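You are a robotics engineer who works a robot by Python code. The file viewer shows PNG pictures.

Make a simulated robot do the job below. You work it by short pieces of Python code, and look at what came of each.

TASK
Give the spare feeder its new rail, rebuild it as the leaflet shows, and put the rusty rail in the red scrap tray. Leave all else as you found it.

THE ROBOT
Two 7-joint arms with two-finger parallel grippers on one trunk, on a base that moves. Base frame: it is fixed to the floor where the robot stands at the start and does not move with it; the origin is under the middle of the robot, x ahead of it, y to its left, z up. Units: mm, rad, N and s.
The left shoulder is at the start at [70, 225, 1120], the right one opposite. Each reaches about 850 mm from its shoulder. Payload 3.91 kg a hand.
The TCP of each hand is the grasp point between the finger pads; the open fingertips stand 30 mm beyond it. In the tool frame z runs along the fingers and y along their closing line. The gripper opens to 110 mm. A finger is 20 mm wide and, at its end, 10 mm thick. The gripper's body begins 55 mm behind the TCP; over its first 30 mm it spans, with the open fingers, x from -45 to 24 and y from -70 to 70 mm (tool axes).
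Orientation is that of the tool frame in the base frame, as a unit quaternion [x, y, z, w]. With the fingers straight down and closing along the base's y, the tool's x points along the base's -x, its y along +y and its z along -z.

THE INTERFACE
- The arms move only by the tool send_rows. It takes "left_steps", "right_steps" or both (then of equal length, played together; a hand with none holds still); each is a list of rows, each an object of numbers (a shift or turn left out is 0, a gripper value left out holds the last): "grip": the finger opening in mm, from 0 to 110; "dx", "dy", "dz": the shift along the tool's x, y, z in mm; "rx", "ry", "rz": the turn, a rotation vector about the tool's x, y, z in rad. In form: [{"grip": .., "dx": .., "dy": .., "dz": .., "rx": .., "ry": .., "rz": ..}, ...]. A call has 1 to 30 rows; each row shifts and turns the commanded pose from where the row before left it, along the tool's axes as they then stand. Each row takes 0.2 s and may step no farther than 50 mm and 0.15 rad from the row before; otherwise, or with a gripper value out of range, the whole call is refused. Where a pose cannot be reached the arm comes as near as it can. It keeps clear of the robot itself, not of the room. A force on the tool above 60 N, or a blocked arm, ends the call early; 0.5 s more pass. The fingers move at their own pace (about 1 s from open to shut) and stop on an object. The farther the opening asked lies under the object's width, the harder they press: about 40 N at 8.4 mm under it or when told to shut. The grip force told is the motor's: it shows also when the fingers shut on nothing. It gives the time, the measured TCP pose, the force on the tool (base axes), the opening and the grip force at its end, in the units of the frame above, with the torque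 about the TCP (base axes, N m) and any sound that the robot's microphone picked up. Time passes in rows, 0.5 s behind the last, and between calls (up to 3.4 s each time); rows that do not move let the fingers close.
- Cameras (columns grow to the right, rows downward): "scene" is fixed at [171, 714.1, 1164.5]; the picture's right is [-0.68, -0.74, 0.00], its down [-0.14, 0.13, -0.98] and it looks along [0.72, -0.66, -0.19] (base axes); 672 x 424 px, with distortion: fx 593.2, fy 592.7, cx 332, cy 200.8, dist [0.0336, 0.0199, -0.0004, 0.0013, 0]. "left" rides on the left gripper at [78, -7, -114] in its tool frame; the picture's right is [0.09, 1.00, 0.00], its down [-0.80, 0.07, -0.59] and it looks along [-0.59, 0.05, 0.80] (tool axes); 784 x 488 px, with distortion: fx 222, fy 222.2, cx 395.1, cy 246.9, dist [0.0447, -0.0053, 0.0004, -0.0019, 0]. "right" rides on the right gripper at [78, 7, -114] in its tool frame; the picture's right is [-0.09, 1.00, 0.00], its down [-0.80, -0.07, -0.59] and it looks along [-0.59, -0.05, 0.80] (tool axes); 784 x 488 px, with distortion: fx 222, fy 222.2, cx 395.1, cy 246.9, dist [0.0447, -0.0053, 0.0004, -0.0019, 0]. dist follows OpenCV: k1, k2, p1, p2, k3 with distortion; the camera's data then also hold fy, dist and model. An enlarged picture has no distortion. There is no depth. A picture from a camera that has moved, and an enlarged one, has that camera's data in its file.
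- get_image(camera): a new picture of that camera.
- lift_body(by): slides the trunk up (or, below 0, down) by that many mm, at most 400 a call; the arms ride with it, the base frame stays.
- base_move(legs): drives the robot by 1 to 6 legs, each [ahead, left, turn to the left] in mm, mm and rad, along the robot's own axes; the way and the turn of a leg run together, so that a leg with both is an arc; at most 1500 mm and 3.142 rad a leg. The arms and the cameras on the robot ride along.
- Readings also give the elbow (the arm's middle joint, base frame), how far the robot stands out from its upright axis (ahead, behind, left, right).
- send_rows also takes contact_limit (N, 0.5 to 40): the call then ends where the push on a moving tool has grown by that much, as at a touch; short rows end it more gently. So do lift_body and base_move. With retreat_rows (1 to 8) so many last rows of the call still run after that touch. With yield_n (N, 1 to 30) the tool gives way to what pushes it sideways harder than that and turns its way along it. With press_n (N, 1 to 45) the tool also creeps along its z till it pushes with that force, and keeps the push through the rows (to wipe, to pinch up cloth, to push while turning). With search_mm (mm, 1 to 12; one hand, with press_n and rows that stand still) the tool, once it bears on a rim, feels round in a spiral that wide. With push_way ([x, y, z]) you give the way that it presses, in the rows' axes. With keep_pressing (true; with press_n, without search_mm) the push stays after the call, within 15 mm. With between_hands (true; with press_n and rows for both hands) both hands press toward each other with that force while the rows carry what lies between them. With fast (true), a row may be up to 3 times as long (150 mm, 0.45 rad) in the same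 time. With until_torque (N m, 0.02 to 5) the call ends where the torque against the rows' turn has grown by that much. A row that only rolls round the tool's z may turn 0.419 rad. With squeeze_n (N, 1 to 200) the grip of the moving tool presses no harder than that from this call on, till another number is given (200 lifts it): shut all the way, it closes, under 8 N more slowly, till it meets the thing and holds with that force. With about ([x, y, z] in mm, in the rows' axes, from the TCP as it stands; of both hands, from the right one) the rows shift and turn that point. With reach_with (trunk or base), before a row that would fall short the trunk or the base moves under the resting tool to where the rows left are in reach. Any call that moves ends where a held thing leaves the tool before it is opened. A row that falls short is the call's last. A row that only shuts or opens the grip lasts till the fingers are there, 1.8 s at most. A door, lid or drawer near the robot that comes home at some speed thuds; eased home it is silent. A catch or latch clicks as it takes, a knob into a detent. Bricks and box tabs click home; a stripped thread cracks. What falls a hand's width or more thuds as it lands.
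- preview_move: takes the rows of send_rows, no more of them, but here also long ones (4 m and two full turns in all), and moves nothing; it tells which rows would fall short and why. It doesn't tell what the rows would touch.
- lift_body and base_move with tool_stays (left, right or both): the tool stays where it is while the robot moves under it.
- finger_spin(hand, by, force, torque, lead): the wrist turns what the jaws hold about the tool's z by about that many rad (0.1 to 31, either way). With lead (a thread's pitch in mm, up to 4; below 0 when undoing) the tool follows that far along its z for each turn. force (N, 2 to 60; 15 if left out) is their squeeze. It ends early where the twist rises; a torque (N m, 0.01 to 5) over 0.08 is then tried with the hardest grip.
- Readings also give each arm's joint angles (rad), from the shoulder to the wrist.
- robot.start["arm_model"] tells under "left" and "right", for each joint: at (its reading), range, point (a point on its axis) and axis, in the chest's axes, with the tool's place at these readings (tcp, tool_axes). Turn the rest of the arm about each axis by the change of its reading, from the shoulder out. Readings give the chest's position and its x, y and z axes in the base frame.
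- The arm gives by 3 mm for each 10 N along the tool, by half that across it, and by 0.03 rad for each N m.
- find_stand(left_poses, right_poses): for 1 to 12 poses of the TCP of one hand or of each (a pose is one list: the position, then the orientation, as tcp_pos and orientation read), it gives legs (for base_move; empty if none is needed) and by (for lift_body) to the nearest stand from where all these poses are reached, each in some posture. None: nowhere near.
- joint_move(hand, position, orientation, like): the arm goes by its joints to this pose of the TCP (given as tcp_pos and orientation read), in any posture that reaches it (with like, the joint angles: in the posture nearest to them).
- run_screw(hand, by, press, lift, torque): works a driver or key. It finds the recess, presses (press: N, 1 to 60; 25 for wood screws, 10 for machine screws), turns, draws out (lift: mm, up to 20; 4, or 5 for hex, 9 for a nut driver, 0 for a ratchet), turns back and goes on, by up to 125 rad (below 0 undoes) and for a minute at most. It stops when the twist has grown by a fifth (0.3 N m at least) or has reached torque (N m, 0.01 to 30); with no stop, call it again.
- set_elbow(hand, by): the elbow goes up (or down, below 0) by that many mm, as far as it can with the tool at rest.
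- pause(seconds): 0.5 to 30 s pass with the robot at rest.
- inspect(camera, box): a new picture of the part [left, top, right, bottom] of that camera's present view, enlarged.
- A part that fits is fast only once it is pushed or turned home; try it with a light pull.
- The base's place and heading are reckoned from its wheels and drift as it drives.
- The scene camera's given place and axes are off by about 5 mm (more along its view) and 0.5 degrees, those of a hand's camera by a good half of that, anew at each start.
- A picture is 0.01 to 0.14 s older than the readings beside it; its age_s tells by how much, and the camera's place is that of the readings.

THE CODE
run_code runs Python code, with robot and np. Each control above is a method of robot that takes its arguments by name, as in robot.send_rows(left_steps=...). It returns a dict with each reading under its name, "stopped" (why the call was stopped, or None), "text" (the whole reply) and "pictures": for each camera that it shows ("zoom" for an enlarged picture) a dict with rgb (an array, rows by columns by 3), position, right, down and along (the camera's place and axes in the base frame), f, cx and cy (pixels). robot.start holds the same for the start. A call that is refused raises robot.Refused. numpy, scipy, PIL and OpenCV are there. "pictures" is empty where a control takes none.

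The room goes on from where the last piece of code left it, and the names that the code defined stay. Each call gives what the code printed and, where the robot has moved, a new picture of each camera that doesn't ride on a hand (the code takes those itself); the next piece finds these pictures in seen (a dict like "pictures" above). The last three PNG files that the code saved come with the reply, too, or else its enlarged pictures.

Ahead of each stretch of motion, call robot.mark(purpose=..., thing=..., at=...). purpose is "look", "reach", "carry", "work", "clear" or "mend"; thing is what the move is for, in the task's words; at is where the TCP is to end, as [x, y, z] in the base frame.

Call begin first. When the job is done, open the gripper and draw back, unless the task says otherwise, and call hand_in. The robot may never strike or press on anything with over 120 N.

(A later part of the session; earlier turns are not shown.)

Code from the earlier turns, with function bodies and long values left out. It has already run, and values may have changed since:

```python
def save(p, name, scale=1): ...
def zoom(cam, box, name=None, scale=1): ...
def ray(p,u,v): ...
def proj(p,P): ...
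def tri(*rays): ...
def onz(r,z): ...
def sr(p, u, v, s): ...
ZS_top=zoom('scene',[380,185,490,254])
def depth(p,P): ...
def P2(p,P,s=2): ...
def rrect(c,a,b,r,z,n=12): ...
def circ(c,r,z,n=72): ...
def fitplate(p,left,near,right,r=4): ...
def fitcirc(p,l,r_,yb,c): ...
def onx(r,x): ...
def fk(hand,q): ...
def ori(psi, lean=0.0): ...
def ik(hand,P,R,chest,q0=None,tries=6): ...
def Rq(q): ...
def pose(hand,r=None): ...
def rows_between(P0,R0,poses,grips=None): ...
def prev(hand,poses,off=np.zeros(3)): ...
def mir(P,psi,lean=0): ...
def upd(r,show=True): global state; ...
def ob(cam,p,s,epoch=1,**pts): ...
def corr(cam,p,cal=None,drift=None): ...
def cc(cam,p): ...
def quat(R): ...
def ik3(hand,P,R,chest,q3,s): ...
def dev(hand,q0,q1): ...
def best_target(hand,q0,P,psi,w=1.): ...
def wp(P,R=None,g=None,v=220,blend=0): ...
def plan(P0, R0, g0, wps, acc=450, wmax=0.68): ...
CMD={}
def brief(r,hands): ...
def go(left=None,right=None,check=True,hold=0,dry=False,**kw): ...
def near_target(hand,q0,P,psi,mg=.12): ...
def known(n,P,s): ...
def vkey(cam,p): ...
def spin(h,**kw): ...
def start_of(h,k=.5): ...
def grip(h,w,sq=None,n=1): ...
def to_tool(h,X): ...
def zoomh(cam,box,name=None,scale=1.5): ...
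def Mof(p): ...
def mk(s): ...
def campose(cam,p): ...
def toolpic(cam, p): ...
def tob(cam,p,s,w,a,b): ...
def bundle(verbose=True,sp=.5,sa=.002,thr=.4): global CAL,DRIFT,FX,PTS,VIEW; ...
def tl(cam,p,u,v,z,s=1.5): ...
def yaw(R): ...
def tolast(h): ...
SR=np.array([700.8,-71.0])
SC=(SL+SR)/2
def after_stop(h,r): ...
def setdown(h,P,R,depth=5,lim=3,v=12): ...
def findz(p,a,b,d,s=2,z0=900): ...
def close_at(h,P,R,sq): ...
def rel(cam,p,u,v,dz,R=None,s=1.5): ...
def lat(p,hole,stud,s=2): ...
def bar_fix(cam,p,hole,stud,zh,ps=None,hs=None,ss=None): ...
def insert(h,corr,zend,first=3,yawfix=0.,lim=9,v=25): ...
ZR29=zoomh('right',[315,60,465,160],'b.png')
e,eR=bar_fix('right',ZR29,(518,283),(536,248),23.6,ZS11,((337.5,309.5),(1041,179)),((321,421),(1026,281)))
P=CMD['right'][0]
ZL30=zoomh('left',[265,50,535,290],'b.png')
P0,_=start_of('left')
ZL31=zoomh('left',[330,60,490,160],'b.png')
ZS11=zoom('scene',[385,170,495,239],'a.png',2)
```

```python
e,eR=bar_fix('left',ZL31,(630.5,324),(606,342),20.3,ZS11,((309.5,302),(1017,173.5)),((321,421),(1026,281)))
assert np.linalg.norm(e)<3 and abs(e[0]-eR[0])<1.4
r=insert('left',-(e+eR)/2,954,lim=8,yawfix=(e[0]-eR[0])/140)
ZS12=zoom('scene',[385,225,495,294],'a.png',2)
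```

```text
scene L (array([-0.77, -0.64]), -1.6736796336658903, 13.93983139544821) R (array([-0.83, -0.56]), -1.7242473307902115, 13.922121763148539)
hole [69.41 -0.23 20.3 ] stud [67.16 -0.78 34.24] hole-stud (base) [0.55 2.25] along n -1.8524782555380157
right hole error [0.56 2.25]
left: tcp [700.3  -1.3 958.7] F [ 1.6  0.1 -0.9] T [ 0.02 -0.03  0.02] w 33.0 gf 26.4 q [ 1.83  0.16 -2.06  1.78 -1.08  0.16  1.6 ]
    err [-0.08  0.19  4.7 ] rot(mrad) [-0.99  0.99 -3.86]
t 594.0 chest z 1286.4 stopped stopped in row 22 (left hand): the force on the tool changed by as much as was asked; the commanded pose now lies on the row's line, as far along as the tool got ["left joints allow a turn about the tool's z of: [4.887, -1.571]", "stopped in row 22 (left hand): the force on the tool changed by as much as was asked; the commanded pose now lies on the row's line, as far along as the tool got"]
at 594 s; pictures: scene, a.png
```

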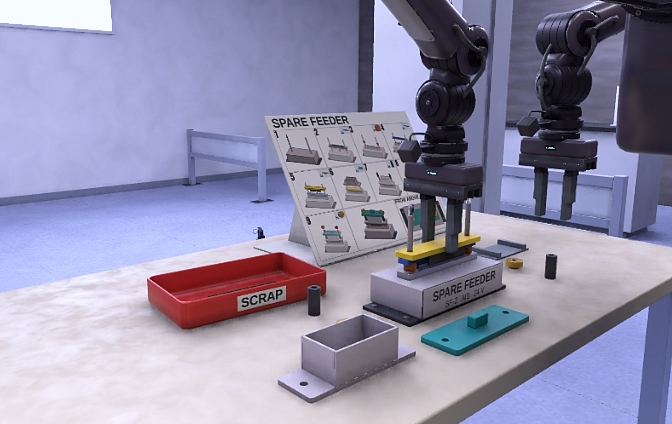

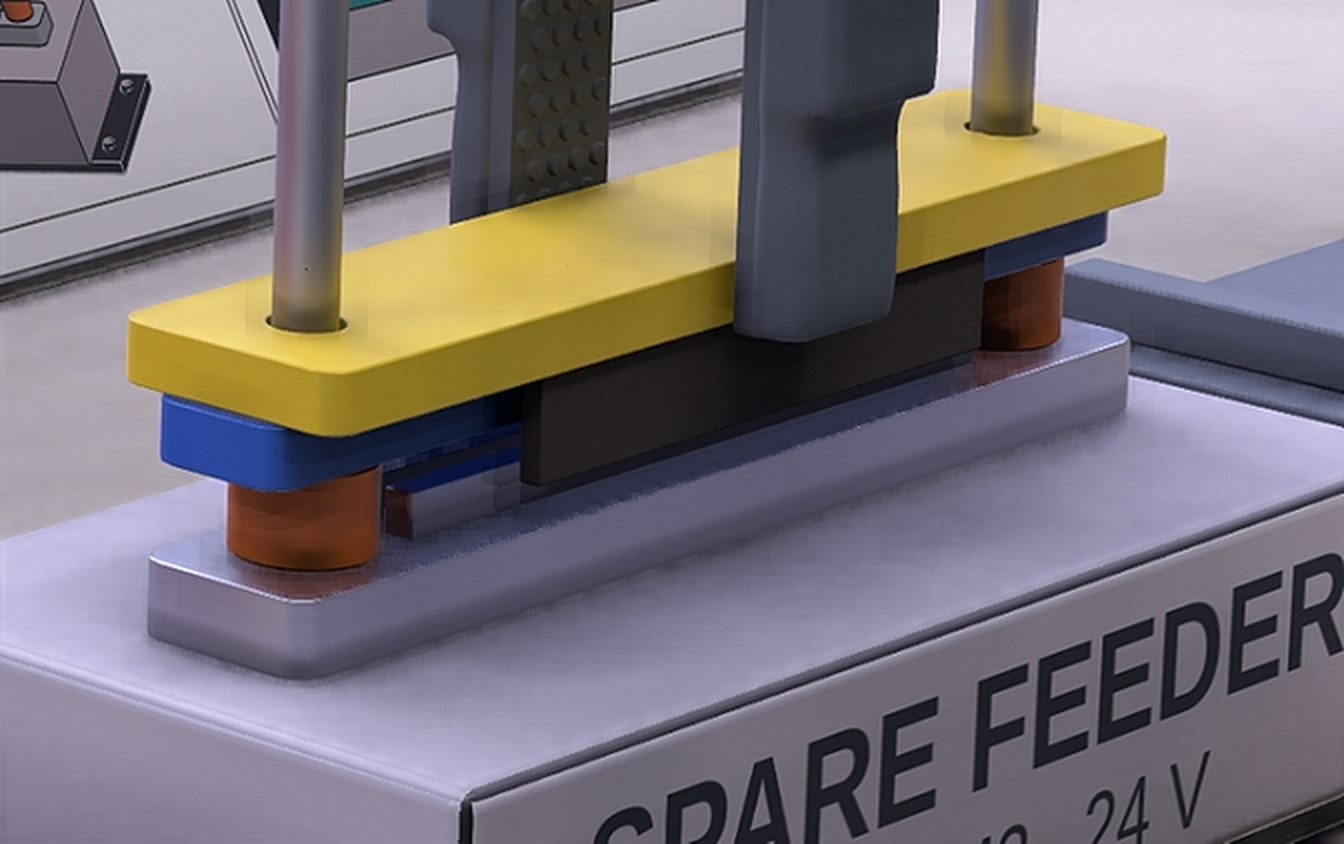

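```python
robot.mark(purpose='clear',thing='yellow brush plate of the spare feeder',at=[701,0,1055])
grip('left',48)
robot.mark(purpose='reach',thing='hopper of the spare feeder',at=[625.3,261.8,909])
P=CMD['left'][0]
r=go(left=[wp([P[0],P[1],1058],ori(90),v=150,blend=18),wp([655,205,1045],ori(90),g=76,blend=50),wp([625.3,261.8,975],ori(90),blend=30),wp([625.3,261.8,909],ori(90),v=110)])
ZL32=zoomh('left',[265,50,535,290],'b.png')
```

```text
left: tcp [700.7  -1.1 957.5] F [0.8 0.  0.5] T [-0.01 -0.02  0.03] w 48.4 gf 0.1 q [ 1.83  0.16 -2.07  1.78 -1.08  0.15  1.6 ]
    err [ 0.32  0.39 -1.2 ] rot(mrad) [ 0.43  2.4  -3.87]
t 594.8 chest z 1286.5 stopped None ['left_mean force: [0.31, 0.59, 0.31]', 'right_mean force: [0.0, -0.31, 0.35]', "left joints allow a turn about the tool's z of: [4.887, -1.571]"]
left: tcp [626.1 263.8 908.5] F [-0.6 -0.2 -0.3] T [-0.05 -0.01  0.01] w 76.2 gf 0.1 q [ 1.72  1.15 -2.19  2.2  -1.14 -0.22  0.98]
    err [ 0.8  2.  -0.5] rot(mrad) [-2.83  0.    2.83]
t 599.0 chest z 1285.6 stopped None ["left joints allow a turn about the tool's z of: [4.014, -1.92]"]
at 599 s; pictures: scene, b.png
```

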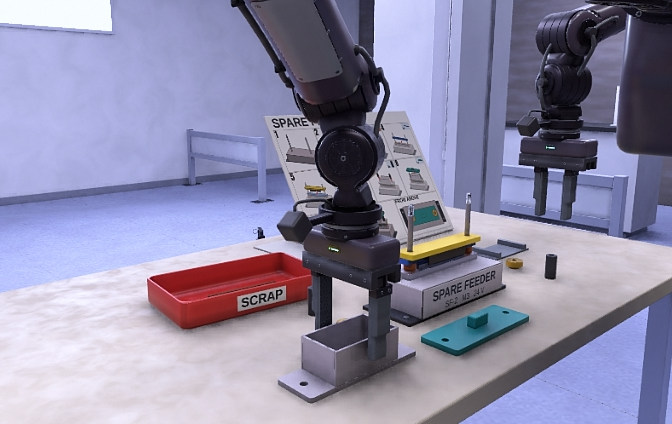

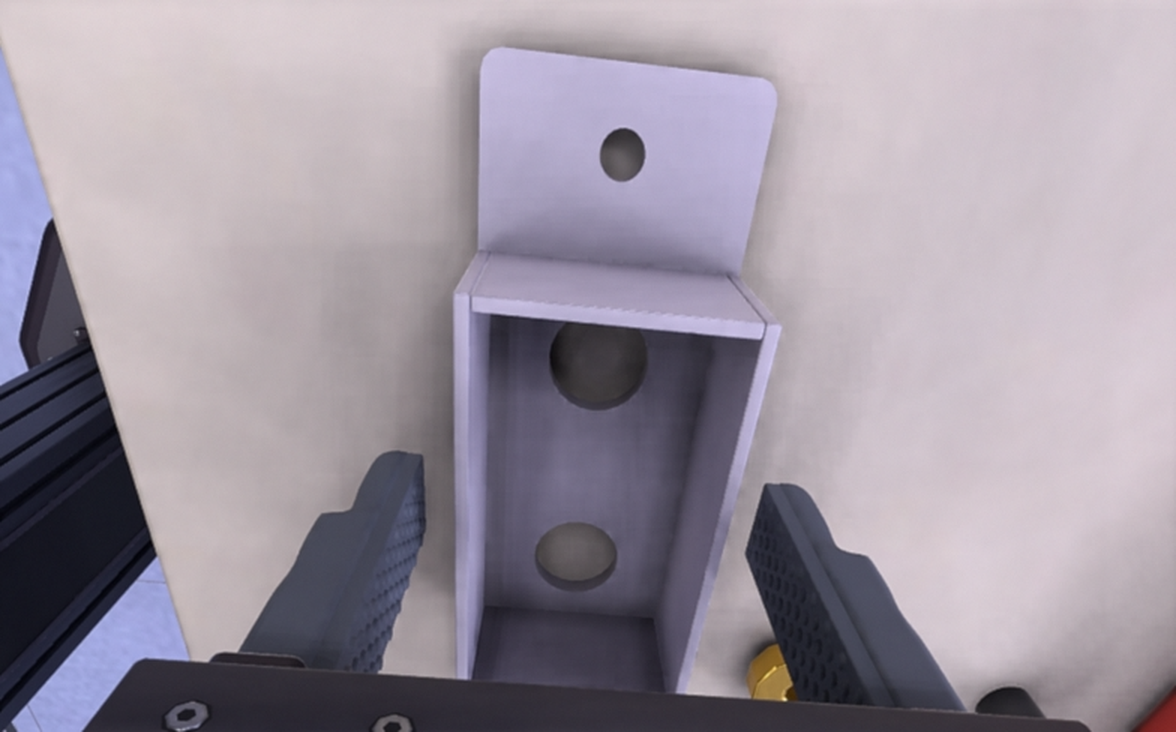

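```python
X=tl('left',ZL32,622.5,155,52); print(X)
P0,_=start_of('left'); close_at('left',P0+[X[1],X[0]-70,0],ori(90),30)
robot.mark(purpose='carry',thing='hopper of the spare feeder',at=[*SC,996.6])
P0,_=start_of('left')
r=go(left=[wp([P0[0],P0[1],970],ori(90),blend=25),wp([658,215,1084],ori(90),blend=40),wp([*SC,1086],ori(90),blend=10),wp([*SC,1071],ori(90),v=50)])
ZL33=zoomh('left',[330,60,490,160],'b.png')
ZS11=zoom('scene',[385,170,495,239],'a.png',2)
```

```text
[68.2  -0.51 52.  ]
left: tcp [624.8 261.8 909.3] F [ 0.2  0.  -0.4] T [-0.03  0.01 -0.03] w 56.8 gf 27.3 q [ 1.72  1.14 -2.18  2.2  -1.14 -0.23  1.  ]
    err [-0.23  1.2   0.45] rot(mrad) [1.41 1.41 2.83]
t 600.5 chest z 1285.6 stopped None ["left joints allow a turn about the tool's z of: [4.014, -1.92]"]
left: tcp [ 700.5   -1.5 1071. ] F [0.4 0.4 0.4] T [ 0.02 -0.02 -0.05] w 56.8 gf 27.7 q [ 2.06  0.22 -1.94  1.86 -1.19  0.39  1.63]
    err [-0.4  -0.55  0.  ] rot(mrad) [1.41 1.41 2.83]
t 604.3 chest z 1287.7 stopped None ["left joints allow a turn about the tool's z of: [5.061, -1.396]"]
at 604 s; pictures: scene, b.png, a.png
```

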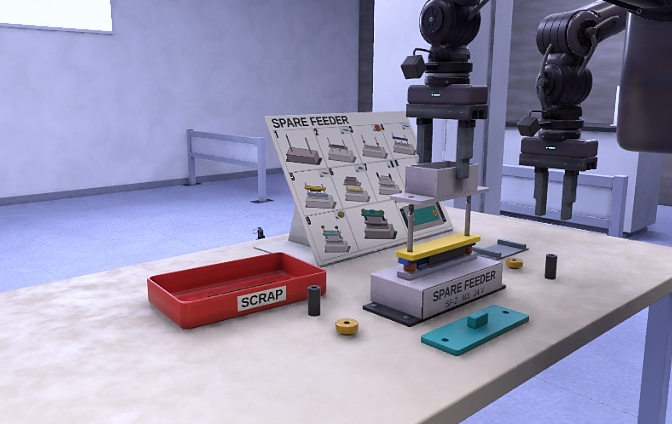

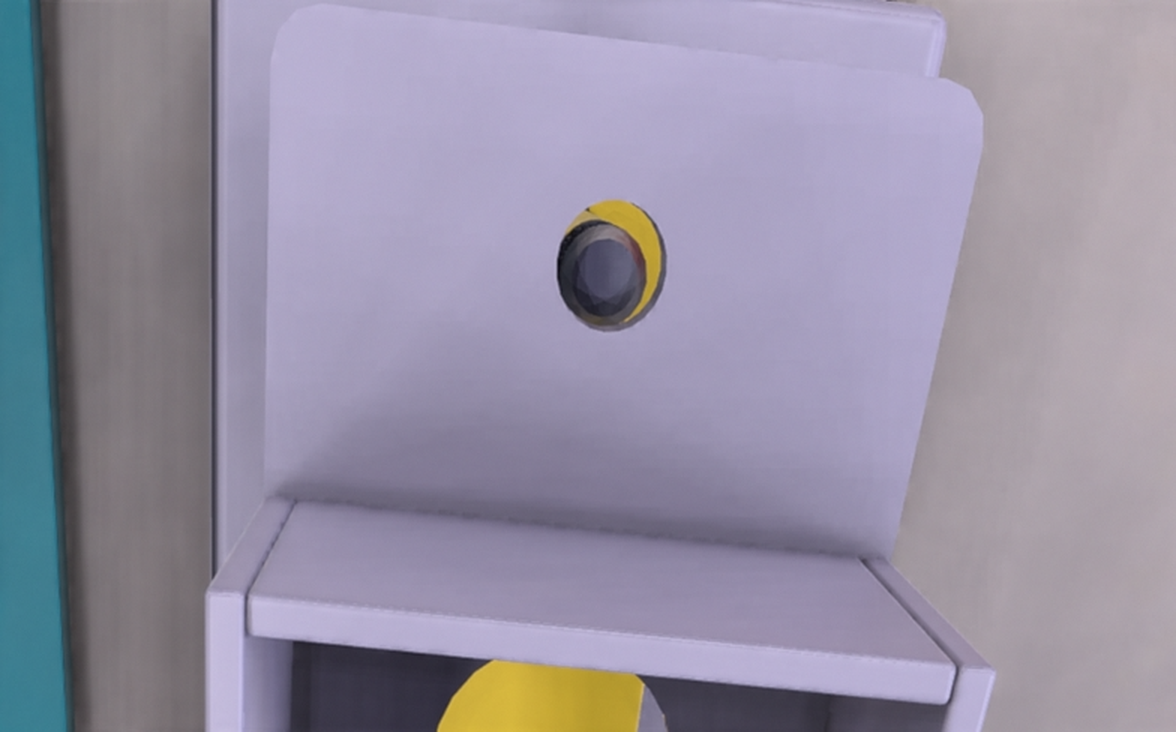

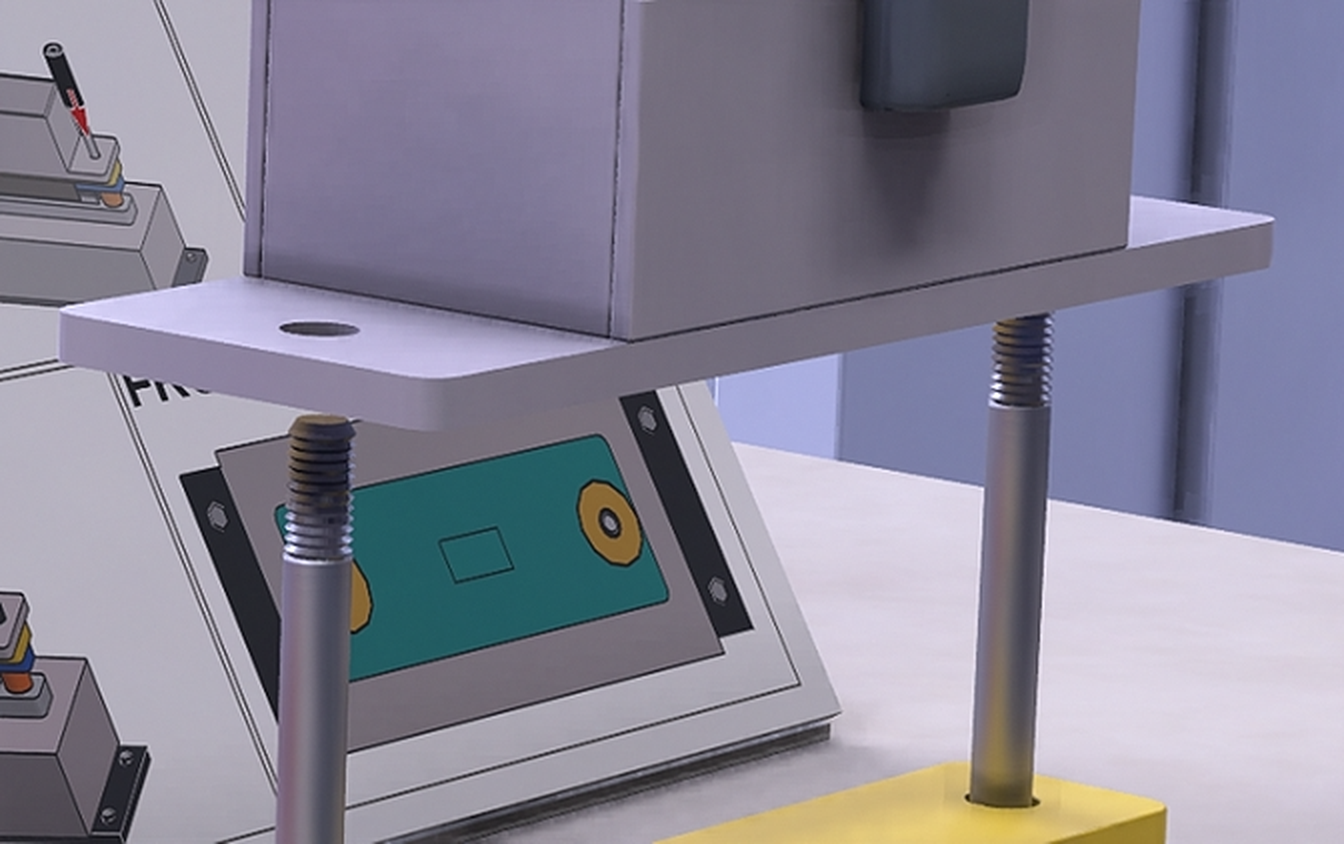

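```python
def bearing_off(p1,uv1,p2,uv2,XY):
    d=[sr(cc('scene',p),*uv,2) for p,uv in ((p1,uv1),(p2,uv2))]; rng=np.linalg.norm(np.array(XY)-d[0][0][:2])
    a=[np.arctan2(x[1][1],x[1][0]) for x in d]; return -(a[0]-a[1])*rng
print('right edge',bearing_off(ZS11,(1273,222),ZS_top,(1307,598),(672,-85)),'left edge',bearing_off(ZS11,(60,313),ZS_top,(112,740),(730,84)))
a=lat(ZS11,(319.5,328.5),(321,421)); print(a)
H=tl('left',ZL33,611.5,265,52.3); S=tl('left',ZL33,603,274,52.3+a[2]); e=(ori(90)@(H-S))[:2]; print(H,S,e,e@a[0])
assert np.linalg.norm(e)<2
r=insert('left',-e,992,lim=8)
ZS12=zoom('scene',[385,205,495,294],'a.png',2)
```

```text
right edge -0.3173778021108549 left edge -0.2827603001887175
(array([-0.77, -0.64]), -0.4511364423004286, 10.864120005265818)
[71.33  0.23 52.3 ] [70.14  0.31 63.16] [-0.09  1.19] -0.6868297484070175
left: tcp [ 699.7   -2.2 1048.8] F [ 1.  -0.8 -0.3] T [ 0.01 -0.04 -0.03] w 56.8 gf 27.3 q [ 2.02  0.2  -1.96  1.85 -1.18  0.33  1.64]
    err [-1.17  0.1  56.8 ] rot(mrad) [ 3.82 -4.67  1.98]
t 606.7 chest z 1287.7 stopped stopped in row 10 (left hand): the force on the tool changed by as much as was asked; the commanded pose now lies on the row's line, as far along as the tool got ["left joints allow a turn about the tool's z of: [5.061, -1.396]", "stopped in row 10 (left hand): the force on the tool changed by as much as was asked; the commanded pose now lies on the row's line, as far along as the tool got"]
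at 607 s; pictures: scene, a.png
```

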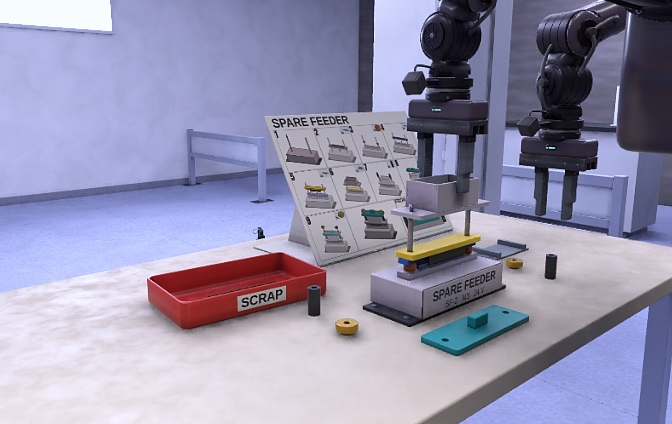

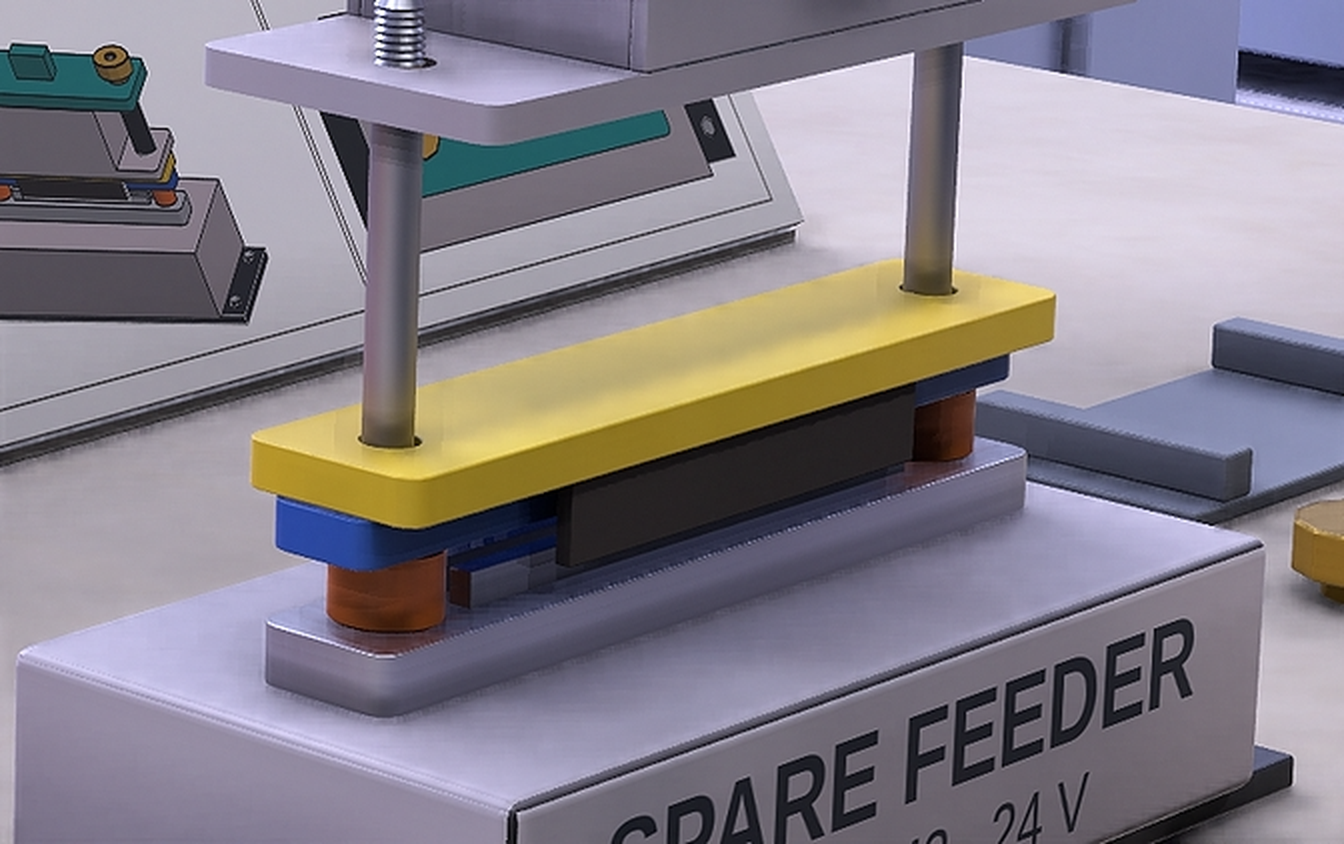

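```python
ZL33=zoomh('left',[360,70,450,130],'b.png')
ZS11=zoom('scene',[385,180,495,249],'a.png',2)
```

```text
at 607 s; pictures: b.png, a.png
```

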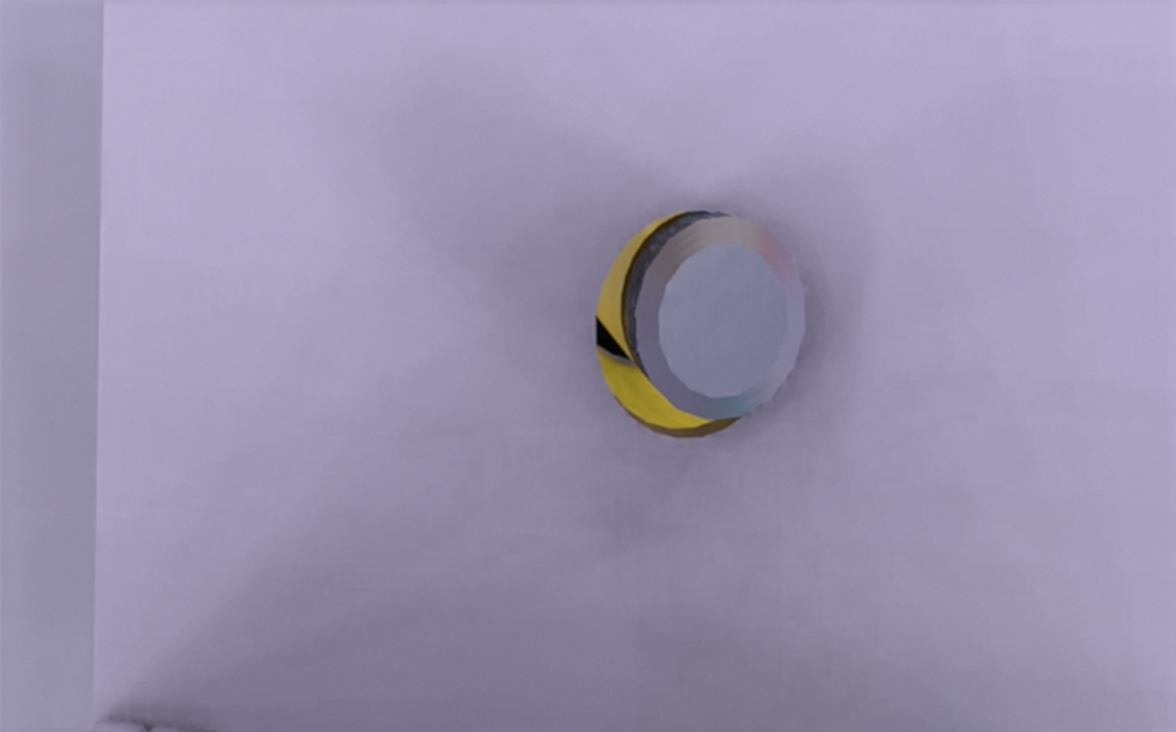

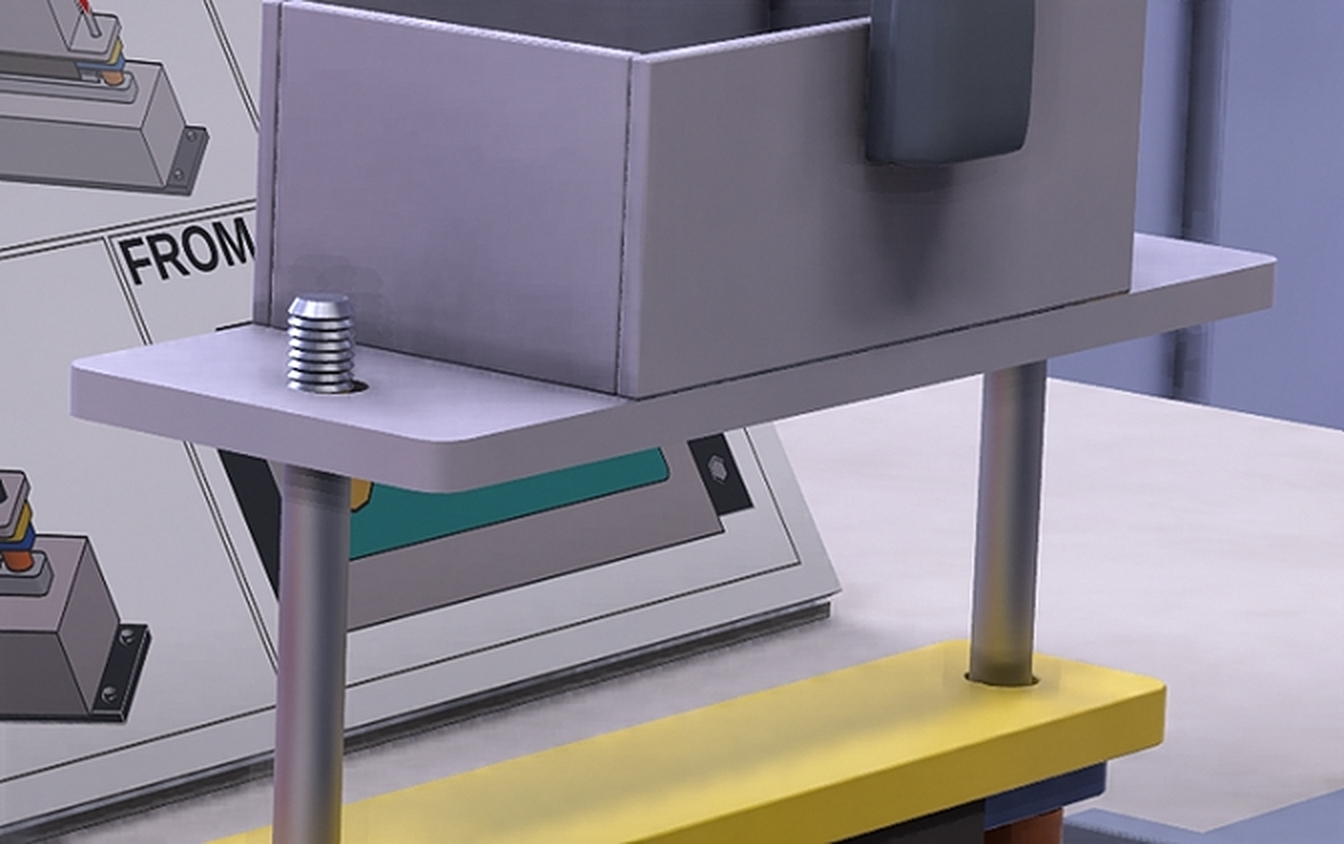

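```python
H=tl('left',ZL33,692,324,52.3); S=tl('left',ZL33,723,320,52.3-10.8); e=(ori(90)@(H-S))[:2]; print(H,S,e)
print('right edge',bearing_off(ZS11,(1276,262),ZS_top,(1307,598),(672,-85)),'left edge',bearing_off(ZS11,(71,367),ZS_top,(112,740),(730,84)))
r=insert('left',-e*1.1,992,first=-0.5,lim=9)
ZS12=zoom('scene',[385,205,495,294],'a.png',2)
```

```text
[71.22  0.3  52.3 ] [71.95  0.94 41.5 ] [-0.63 -0.73]
right edge 1.1618101706226243 left edge 1.3196951682273492
left: tcp [699.9  -2.8 997.6] F [-0.2 -0.3  0.2] T [-0.07  0.02  0.  ] w 56.8 gf 27.4 q [ 1.91  0.18 -2.02  1.82 -1.12  0.23  1.62]
    err [-1.31 -1.34  5.6 ] rot(mrad) [-1.57  0.98 -1.44]
t 610.9 chest z 1287.6 stopped stopped in row 17 (left hand): the force on the tool changed by as much as was asked; the commanded pose now lies on the row's line, as far along as the tool got ["left joints allow a turn about the tool's z of: [4.887, -1.396]", "stopped in row 17 (left hand): the force on the tool changed by as much as was asked; the commanded pose now lies on the row's line, as far along as the tool got"]
at 611 s; pictures: scene, a.png
```

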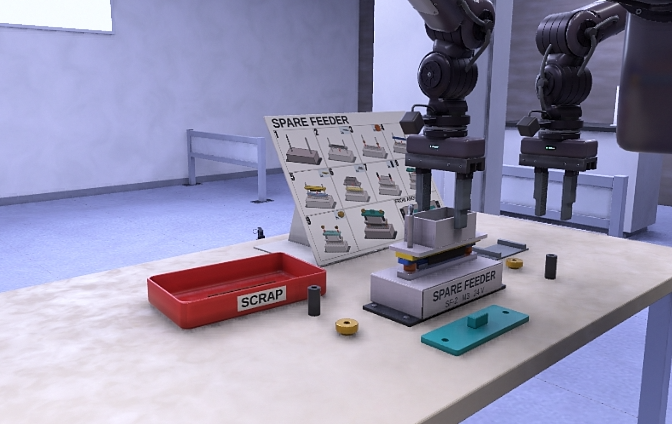

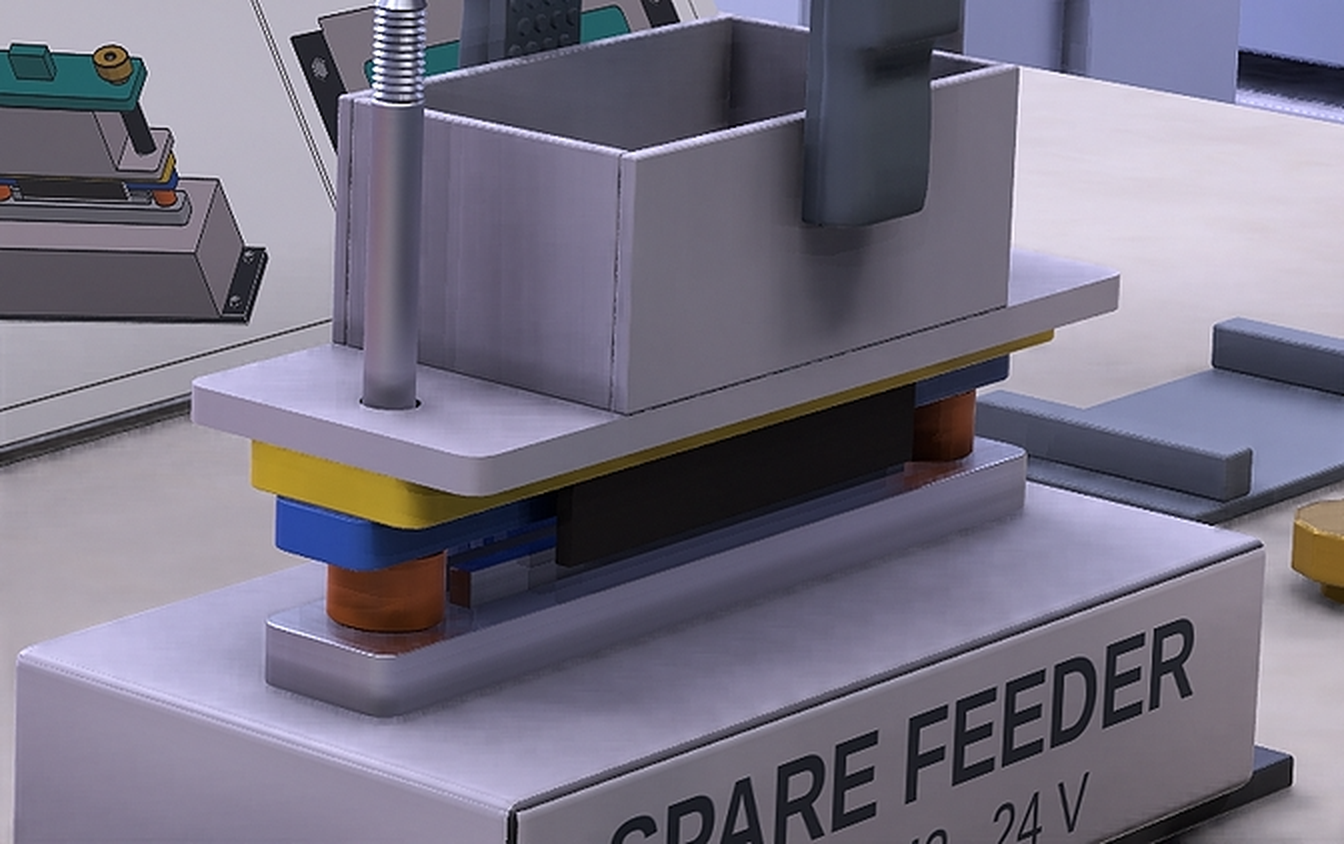

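```python
robot.mark(purpose='clear',thing='hopper of the spare feeder',at=[701,0,1055])
grip('left',74)
robot.mark(purpose='reach',thing='sleeves of the spare feeder',at=[778.7,183,903])
P=CMD['left'][0]
r=go(left=[wp([P[0],P[1],1060],ori(90),v=150,blend=18),wp([778.7,183,1045],ori(90),g=34,blend=50),wp([778.7,183,903],ori(90),v=150)],
     right=[wp([635.7,-225.2,902.5],ori(90),v=60)])
ZL34=zoomh('left',[325,140,485,270],'a.png')
ZR34=zoomh('right',[305,140,465,270],'b.png')
```

```text
left: tcp [699.2  -1.5 996.8] F [ 0.2  0.6 -0.9] T [ 0.01 -0.02  0.01] w 73.8 gf 0.1 q [ 1.91  0.18 -2.02  1.82 -1.12  0.23  1.62]
    err [-2.01 -0.04 -0.8 ] rot(mrad) [ 1.26  3.81 -1.44]
t 611.7 chest z 1287.7 stopped None ['left_mean force: [0.26, -0.05, 0.37]', 'right_mean force: [0.2, 0.13, -0.39]', "left joints allow a turn about the tool's z of: [4.887, -1.396]"]
left: tcp [779.  184.  902.5] F [ 0.4 -0.2 -0.3] T [0.   0.   0.01] w 33.7 gf 0.1 q [ 1.74  0.57 -2.23  1.65 -1.    0.1   1.06]
    err [ 0.3  1.  -0.5] rot(mrad) [ 1.41 -1.41 -2.83]
right: tcp [ 638.  -226.9  902.9] F [0.6 0.4 0.2] T [-0.01 -0.01 -0.01] w 34.2 gf 0.0 q [ 1.67  0.98 -2.15  2.15 -1.11 -0.22 -2.03]
    err [ 2.3 -1.7  0.4] rot(mrad) [ 1.41  4.24 -0.  ]
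t 615.2 chest z 1285.8 stopped None ["left joints allow a turn about the tool's z of: [4.189, -2.094]", "right joints allow a turn about the tool's z of: [5.061, -1.047]"]
at 615 s; pictures: scene, a.png, b.png
```

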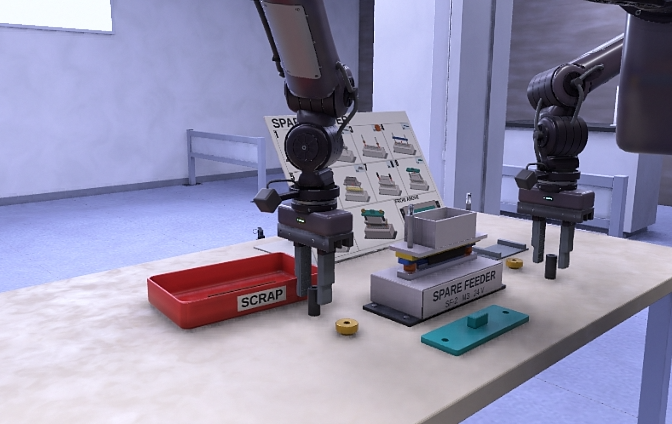

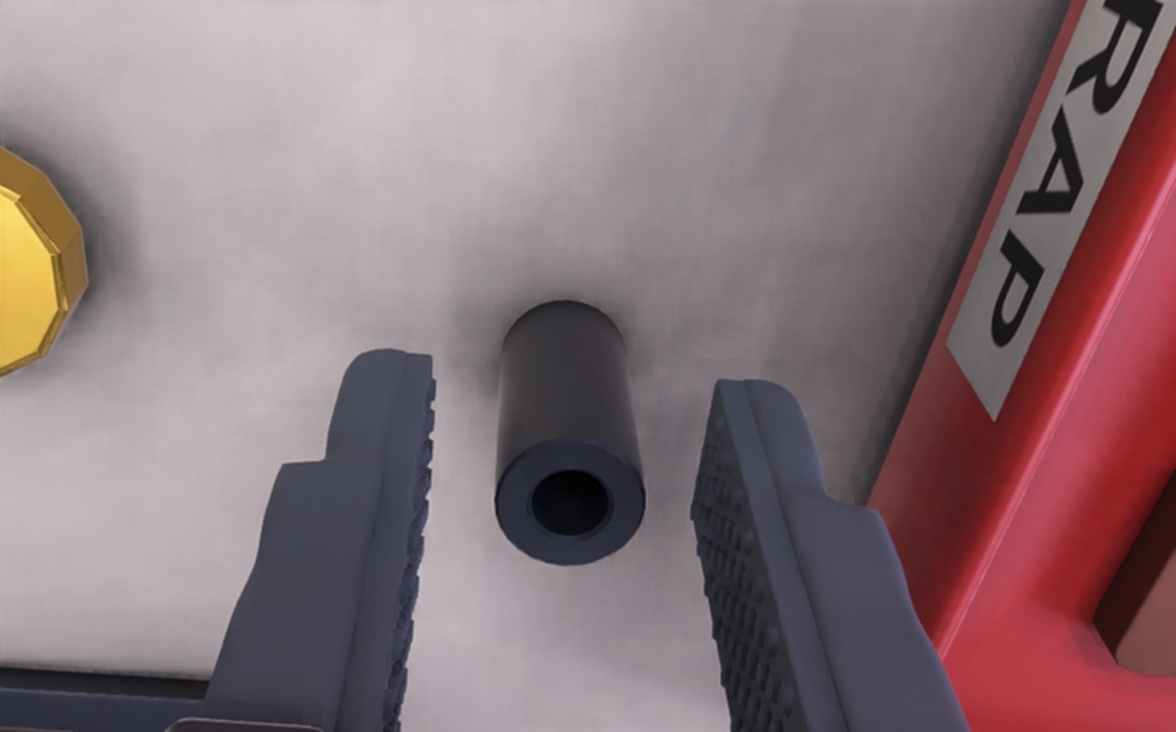

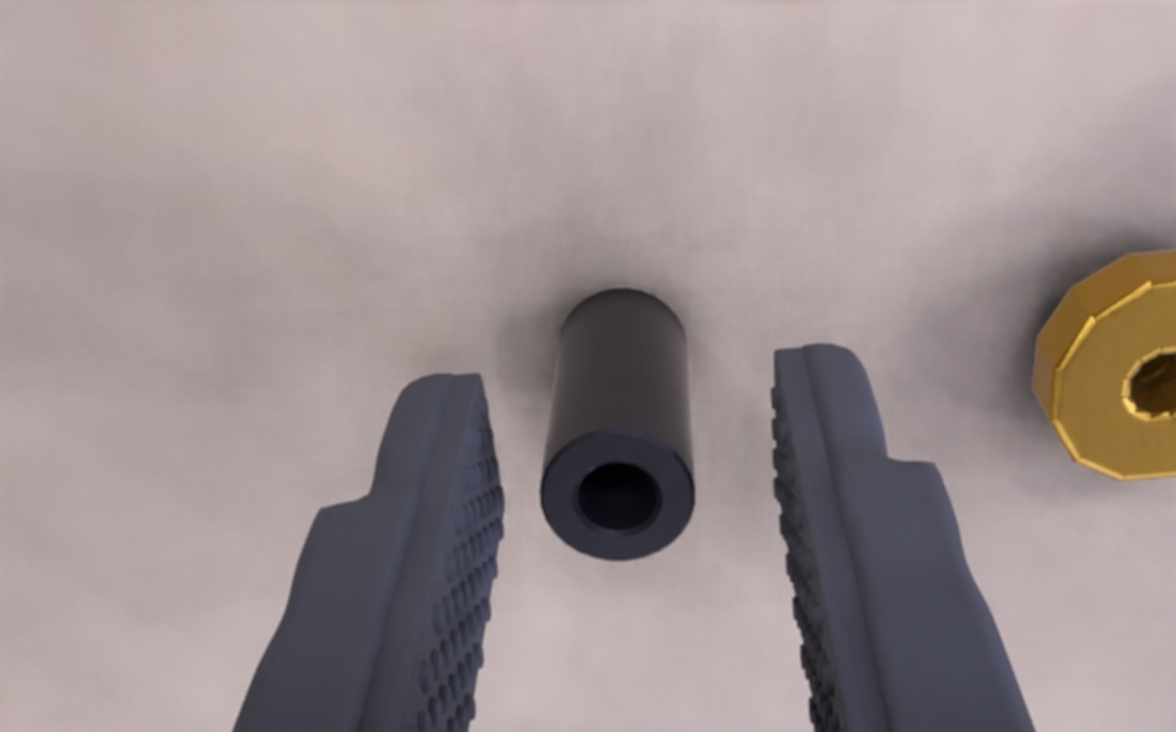

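```python
XR=tl('right',ZR34,618,496,12.2); XL=tl('left',ZL34,570.5,502,12); print(XR,XL)
P0,_=start_of('right'); close_at('right',P0+[XR[1],XR[0],0],ori(90),25)
robot.mark(purpose='carry',thing='right sleeve of the spare feeder',at=[*SR,996.5])
P0,_=start_of('right')
r=go(right=[wp([P0[0],P0[1],960],ori(90),blend=25),wp([670,-160,1078],ori(90),blend=40),wp([*SR,1079],ori(90),blend=10),wp([*SR,1064.5],ori(90),v=50)])
ZR35=zoomh('right',[335,160,445,255],'b.png')
ZS13=zoom('scene',[435,160,515,210],'a.png',2)
```

```text
[ 1.22 -1.75 12.2 ] [ 0.81 -0.08 12.  ]
right: tcp [ 635.1 -224.1  903.2] F [0.7 0.6 0.1] T [-0.01  0.02  0.01] w 16.7 gf 21.2 q [ 1.67  0.97 -2.15  2.16 -1.12 -0.23 -2.02]
    err [0.46 0.39 0.58] rot(mrad) [-1.41  1.41  0.  ]
t 616.7 chest z 1285.8 stopped None ["right joints allow a turn about the tool's z of: [5.061, -1.047]"]
right: tcp [ 701.8  -69.9 1064.5] F [ 0.1 -1.5  0.6] T [-0.01  0.    0.01] w 16.7 gf 21.5 q [ 2.06  0.43 -1.97  1.99 -1.23  0.33 -1.61]
    err [1.  1.1 0. ] rot(mrad) [-1.41  1.41  0.  ]
t 619.1 chest z 1286.9 stopped None ["right joints allow a turn about the tool's z of: [4.712, -1.571]"]
at 619 s; pictures: scene, b.png, a.png
```

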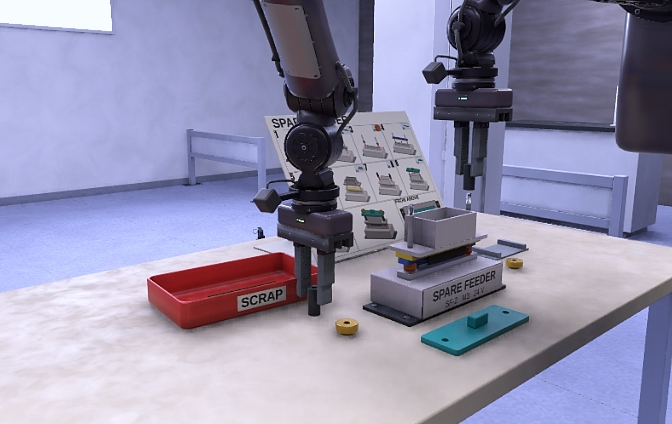

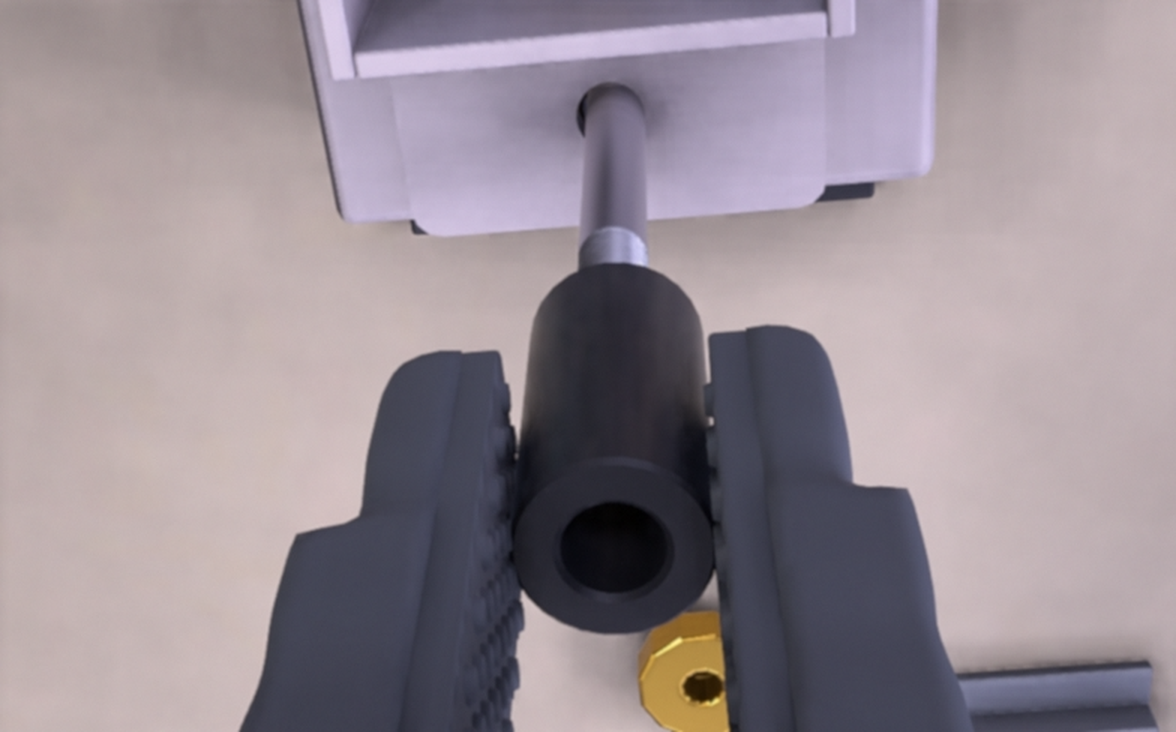

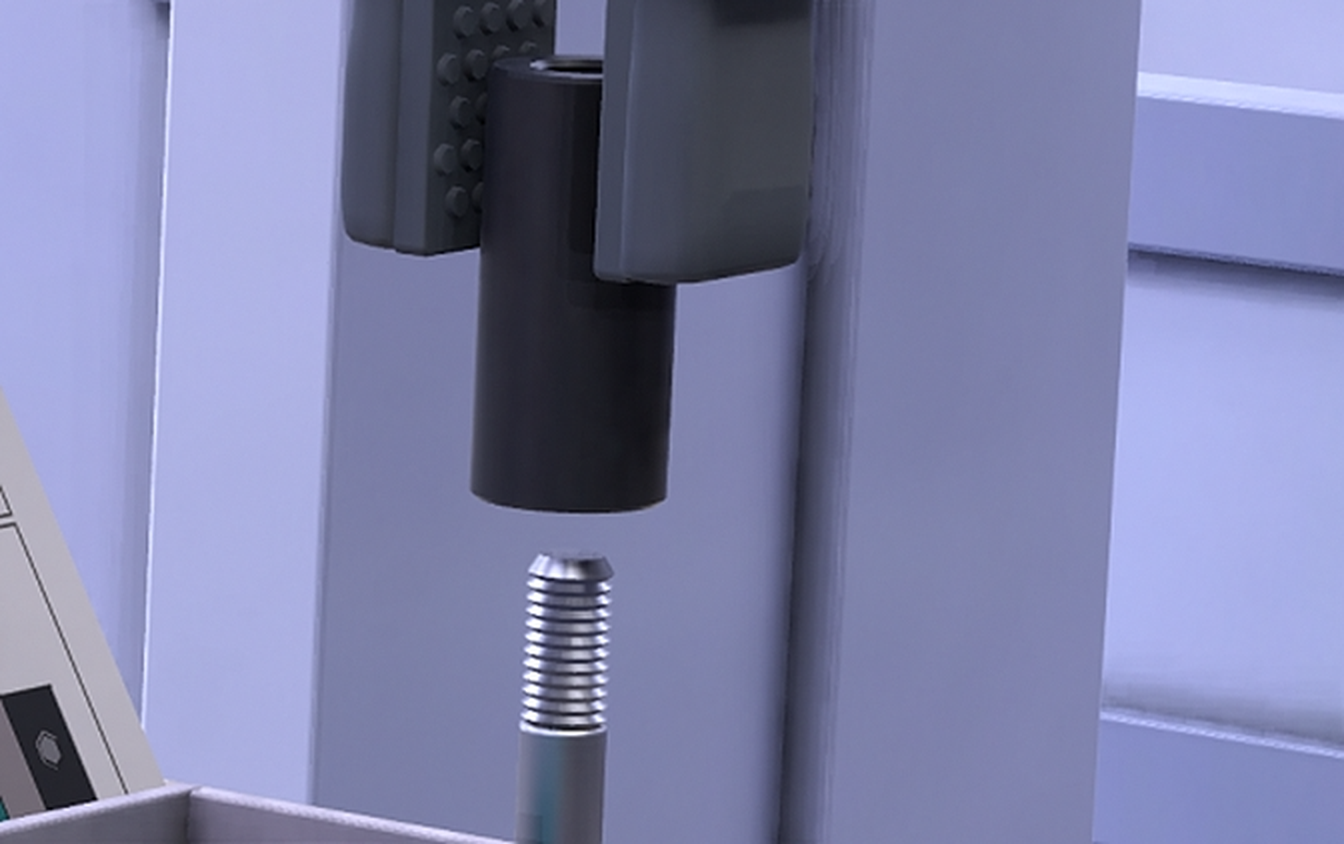

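```python
a=lat(ZS13,(569,495),(571,556)); print(a)
H=tl('right',ZR35,612,263,52.3)-[8.7,0,0]; S=tl('right',ZR35,613,227,52.3+a[2]+17)-[4,0,0]; Ht=tl('right',ZR35,614,546,12.3); print(H,S,Ht)
Hy=tl('right',ZR35,616,335,52.3)[1]; Sy=tl('right',ZR35,613.5,252,52.3+a[2]+17)[1]; ex=Hy-Sy; ey=(a[1]-ex*a[0][0])/a[0][1]; print(ex,ey,'direct ey',H[0]-S[0])
e=np.array([ex,(ey+H[0]-S[0])/2]); assert np.linalg.norm(e)<2.5
r=insert('right',-e,992,lim=7)
ZS12=zoom('scene',[425,175,505,245],'a.png',2)
```

```text
(array([-0.83, -0.56]), -0.4279738283789614, 5.737105205672378)
[-1.51  0.36 52.3 ] [-2.2  -0.1  75.04] [-1.04 -0.11 12.3 ]
0.3629997079368703 0.2272000041128872 direct ey 0.6949364676967242
right: tcp [700.6 -70.  996.9] F [ 0.3 -0.3 -0.1] T [-0.01  0.02  0.  ] w 16.7 gf 21.8 q [ 1.92  0.39 -2.05  1.95 -1.14  0.17 -1.62]
    err [-0.14  1.13  4.9 ] rot(mrad) [-0.99  0.99  0.  ]
t 623.5 chest z 1286.9 stopped stopped in row 19 (right hand): the force on the tool changed by as much as was asked; the commanded pose now lies on the row's line, as far along as the tool got ["right joints allow a turn about the tool's z of: [4.712, -1.571]", "stopped in row 19 (right hand): the force on the tool changed by as much as was asked; the commanded pose now lies on the row's line, as far along as the tool got"]
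at 623 s; pictures: scene, a.png
```

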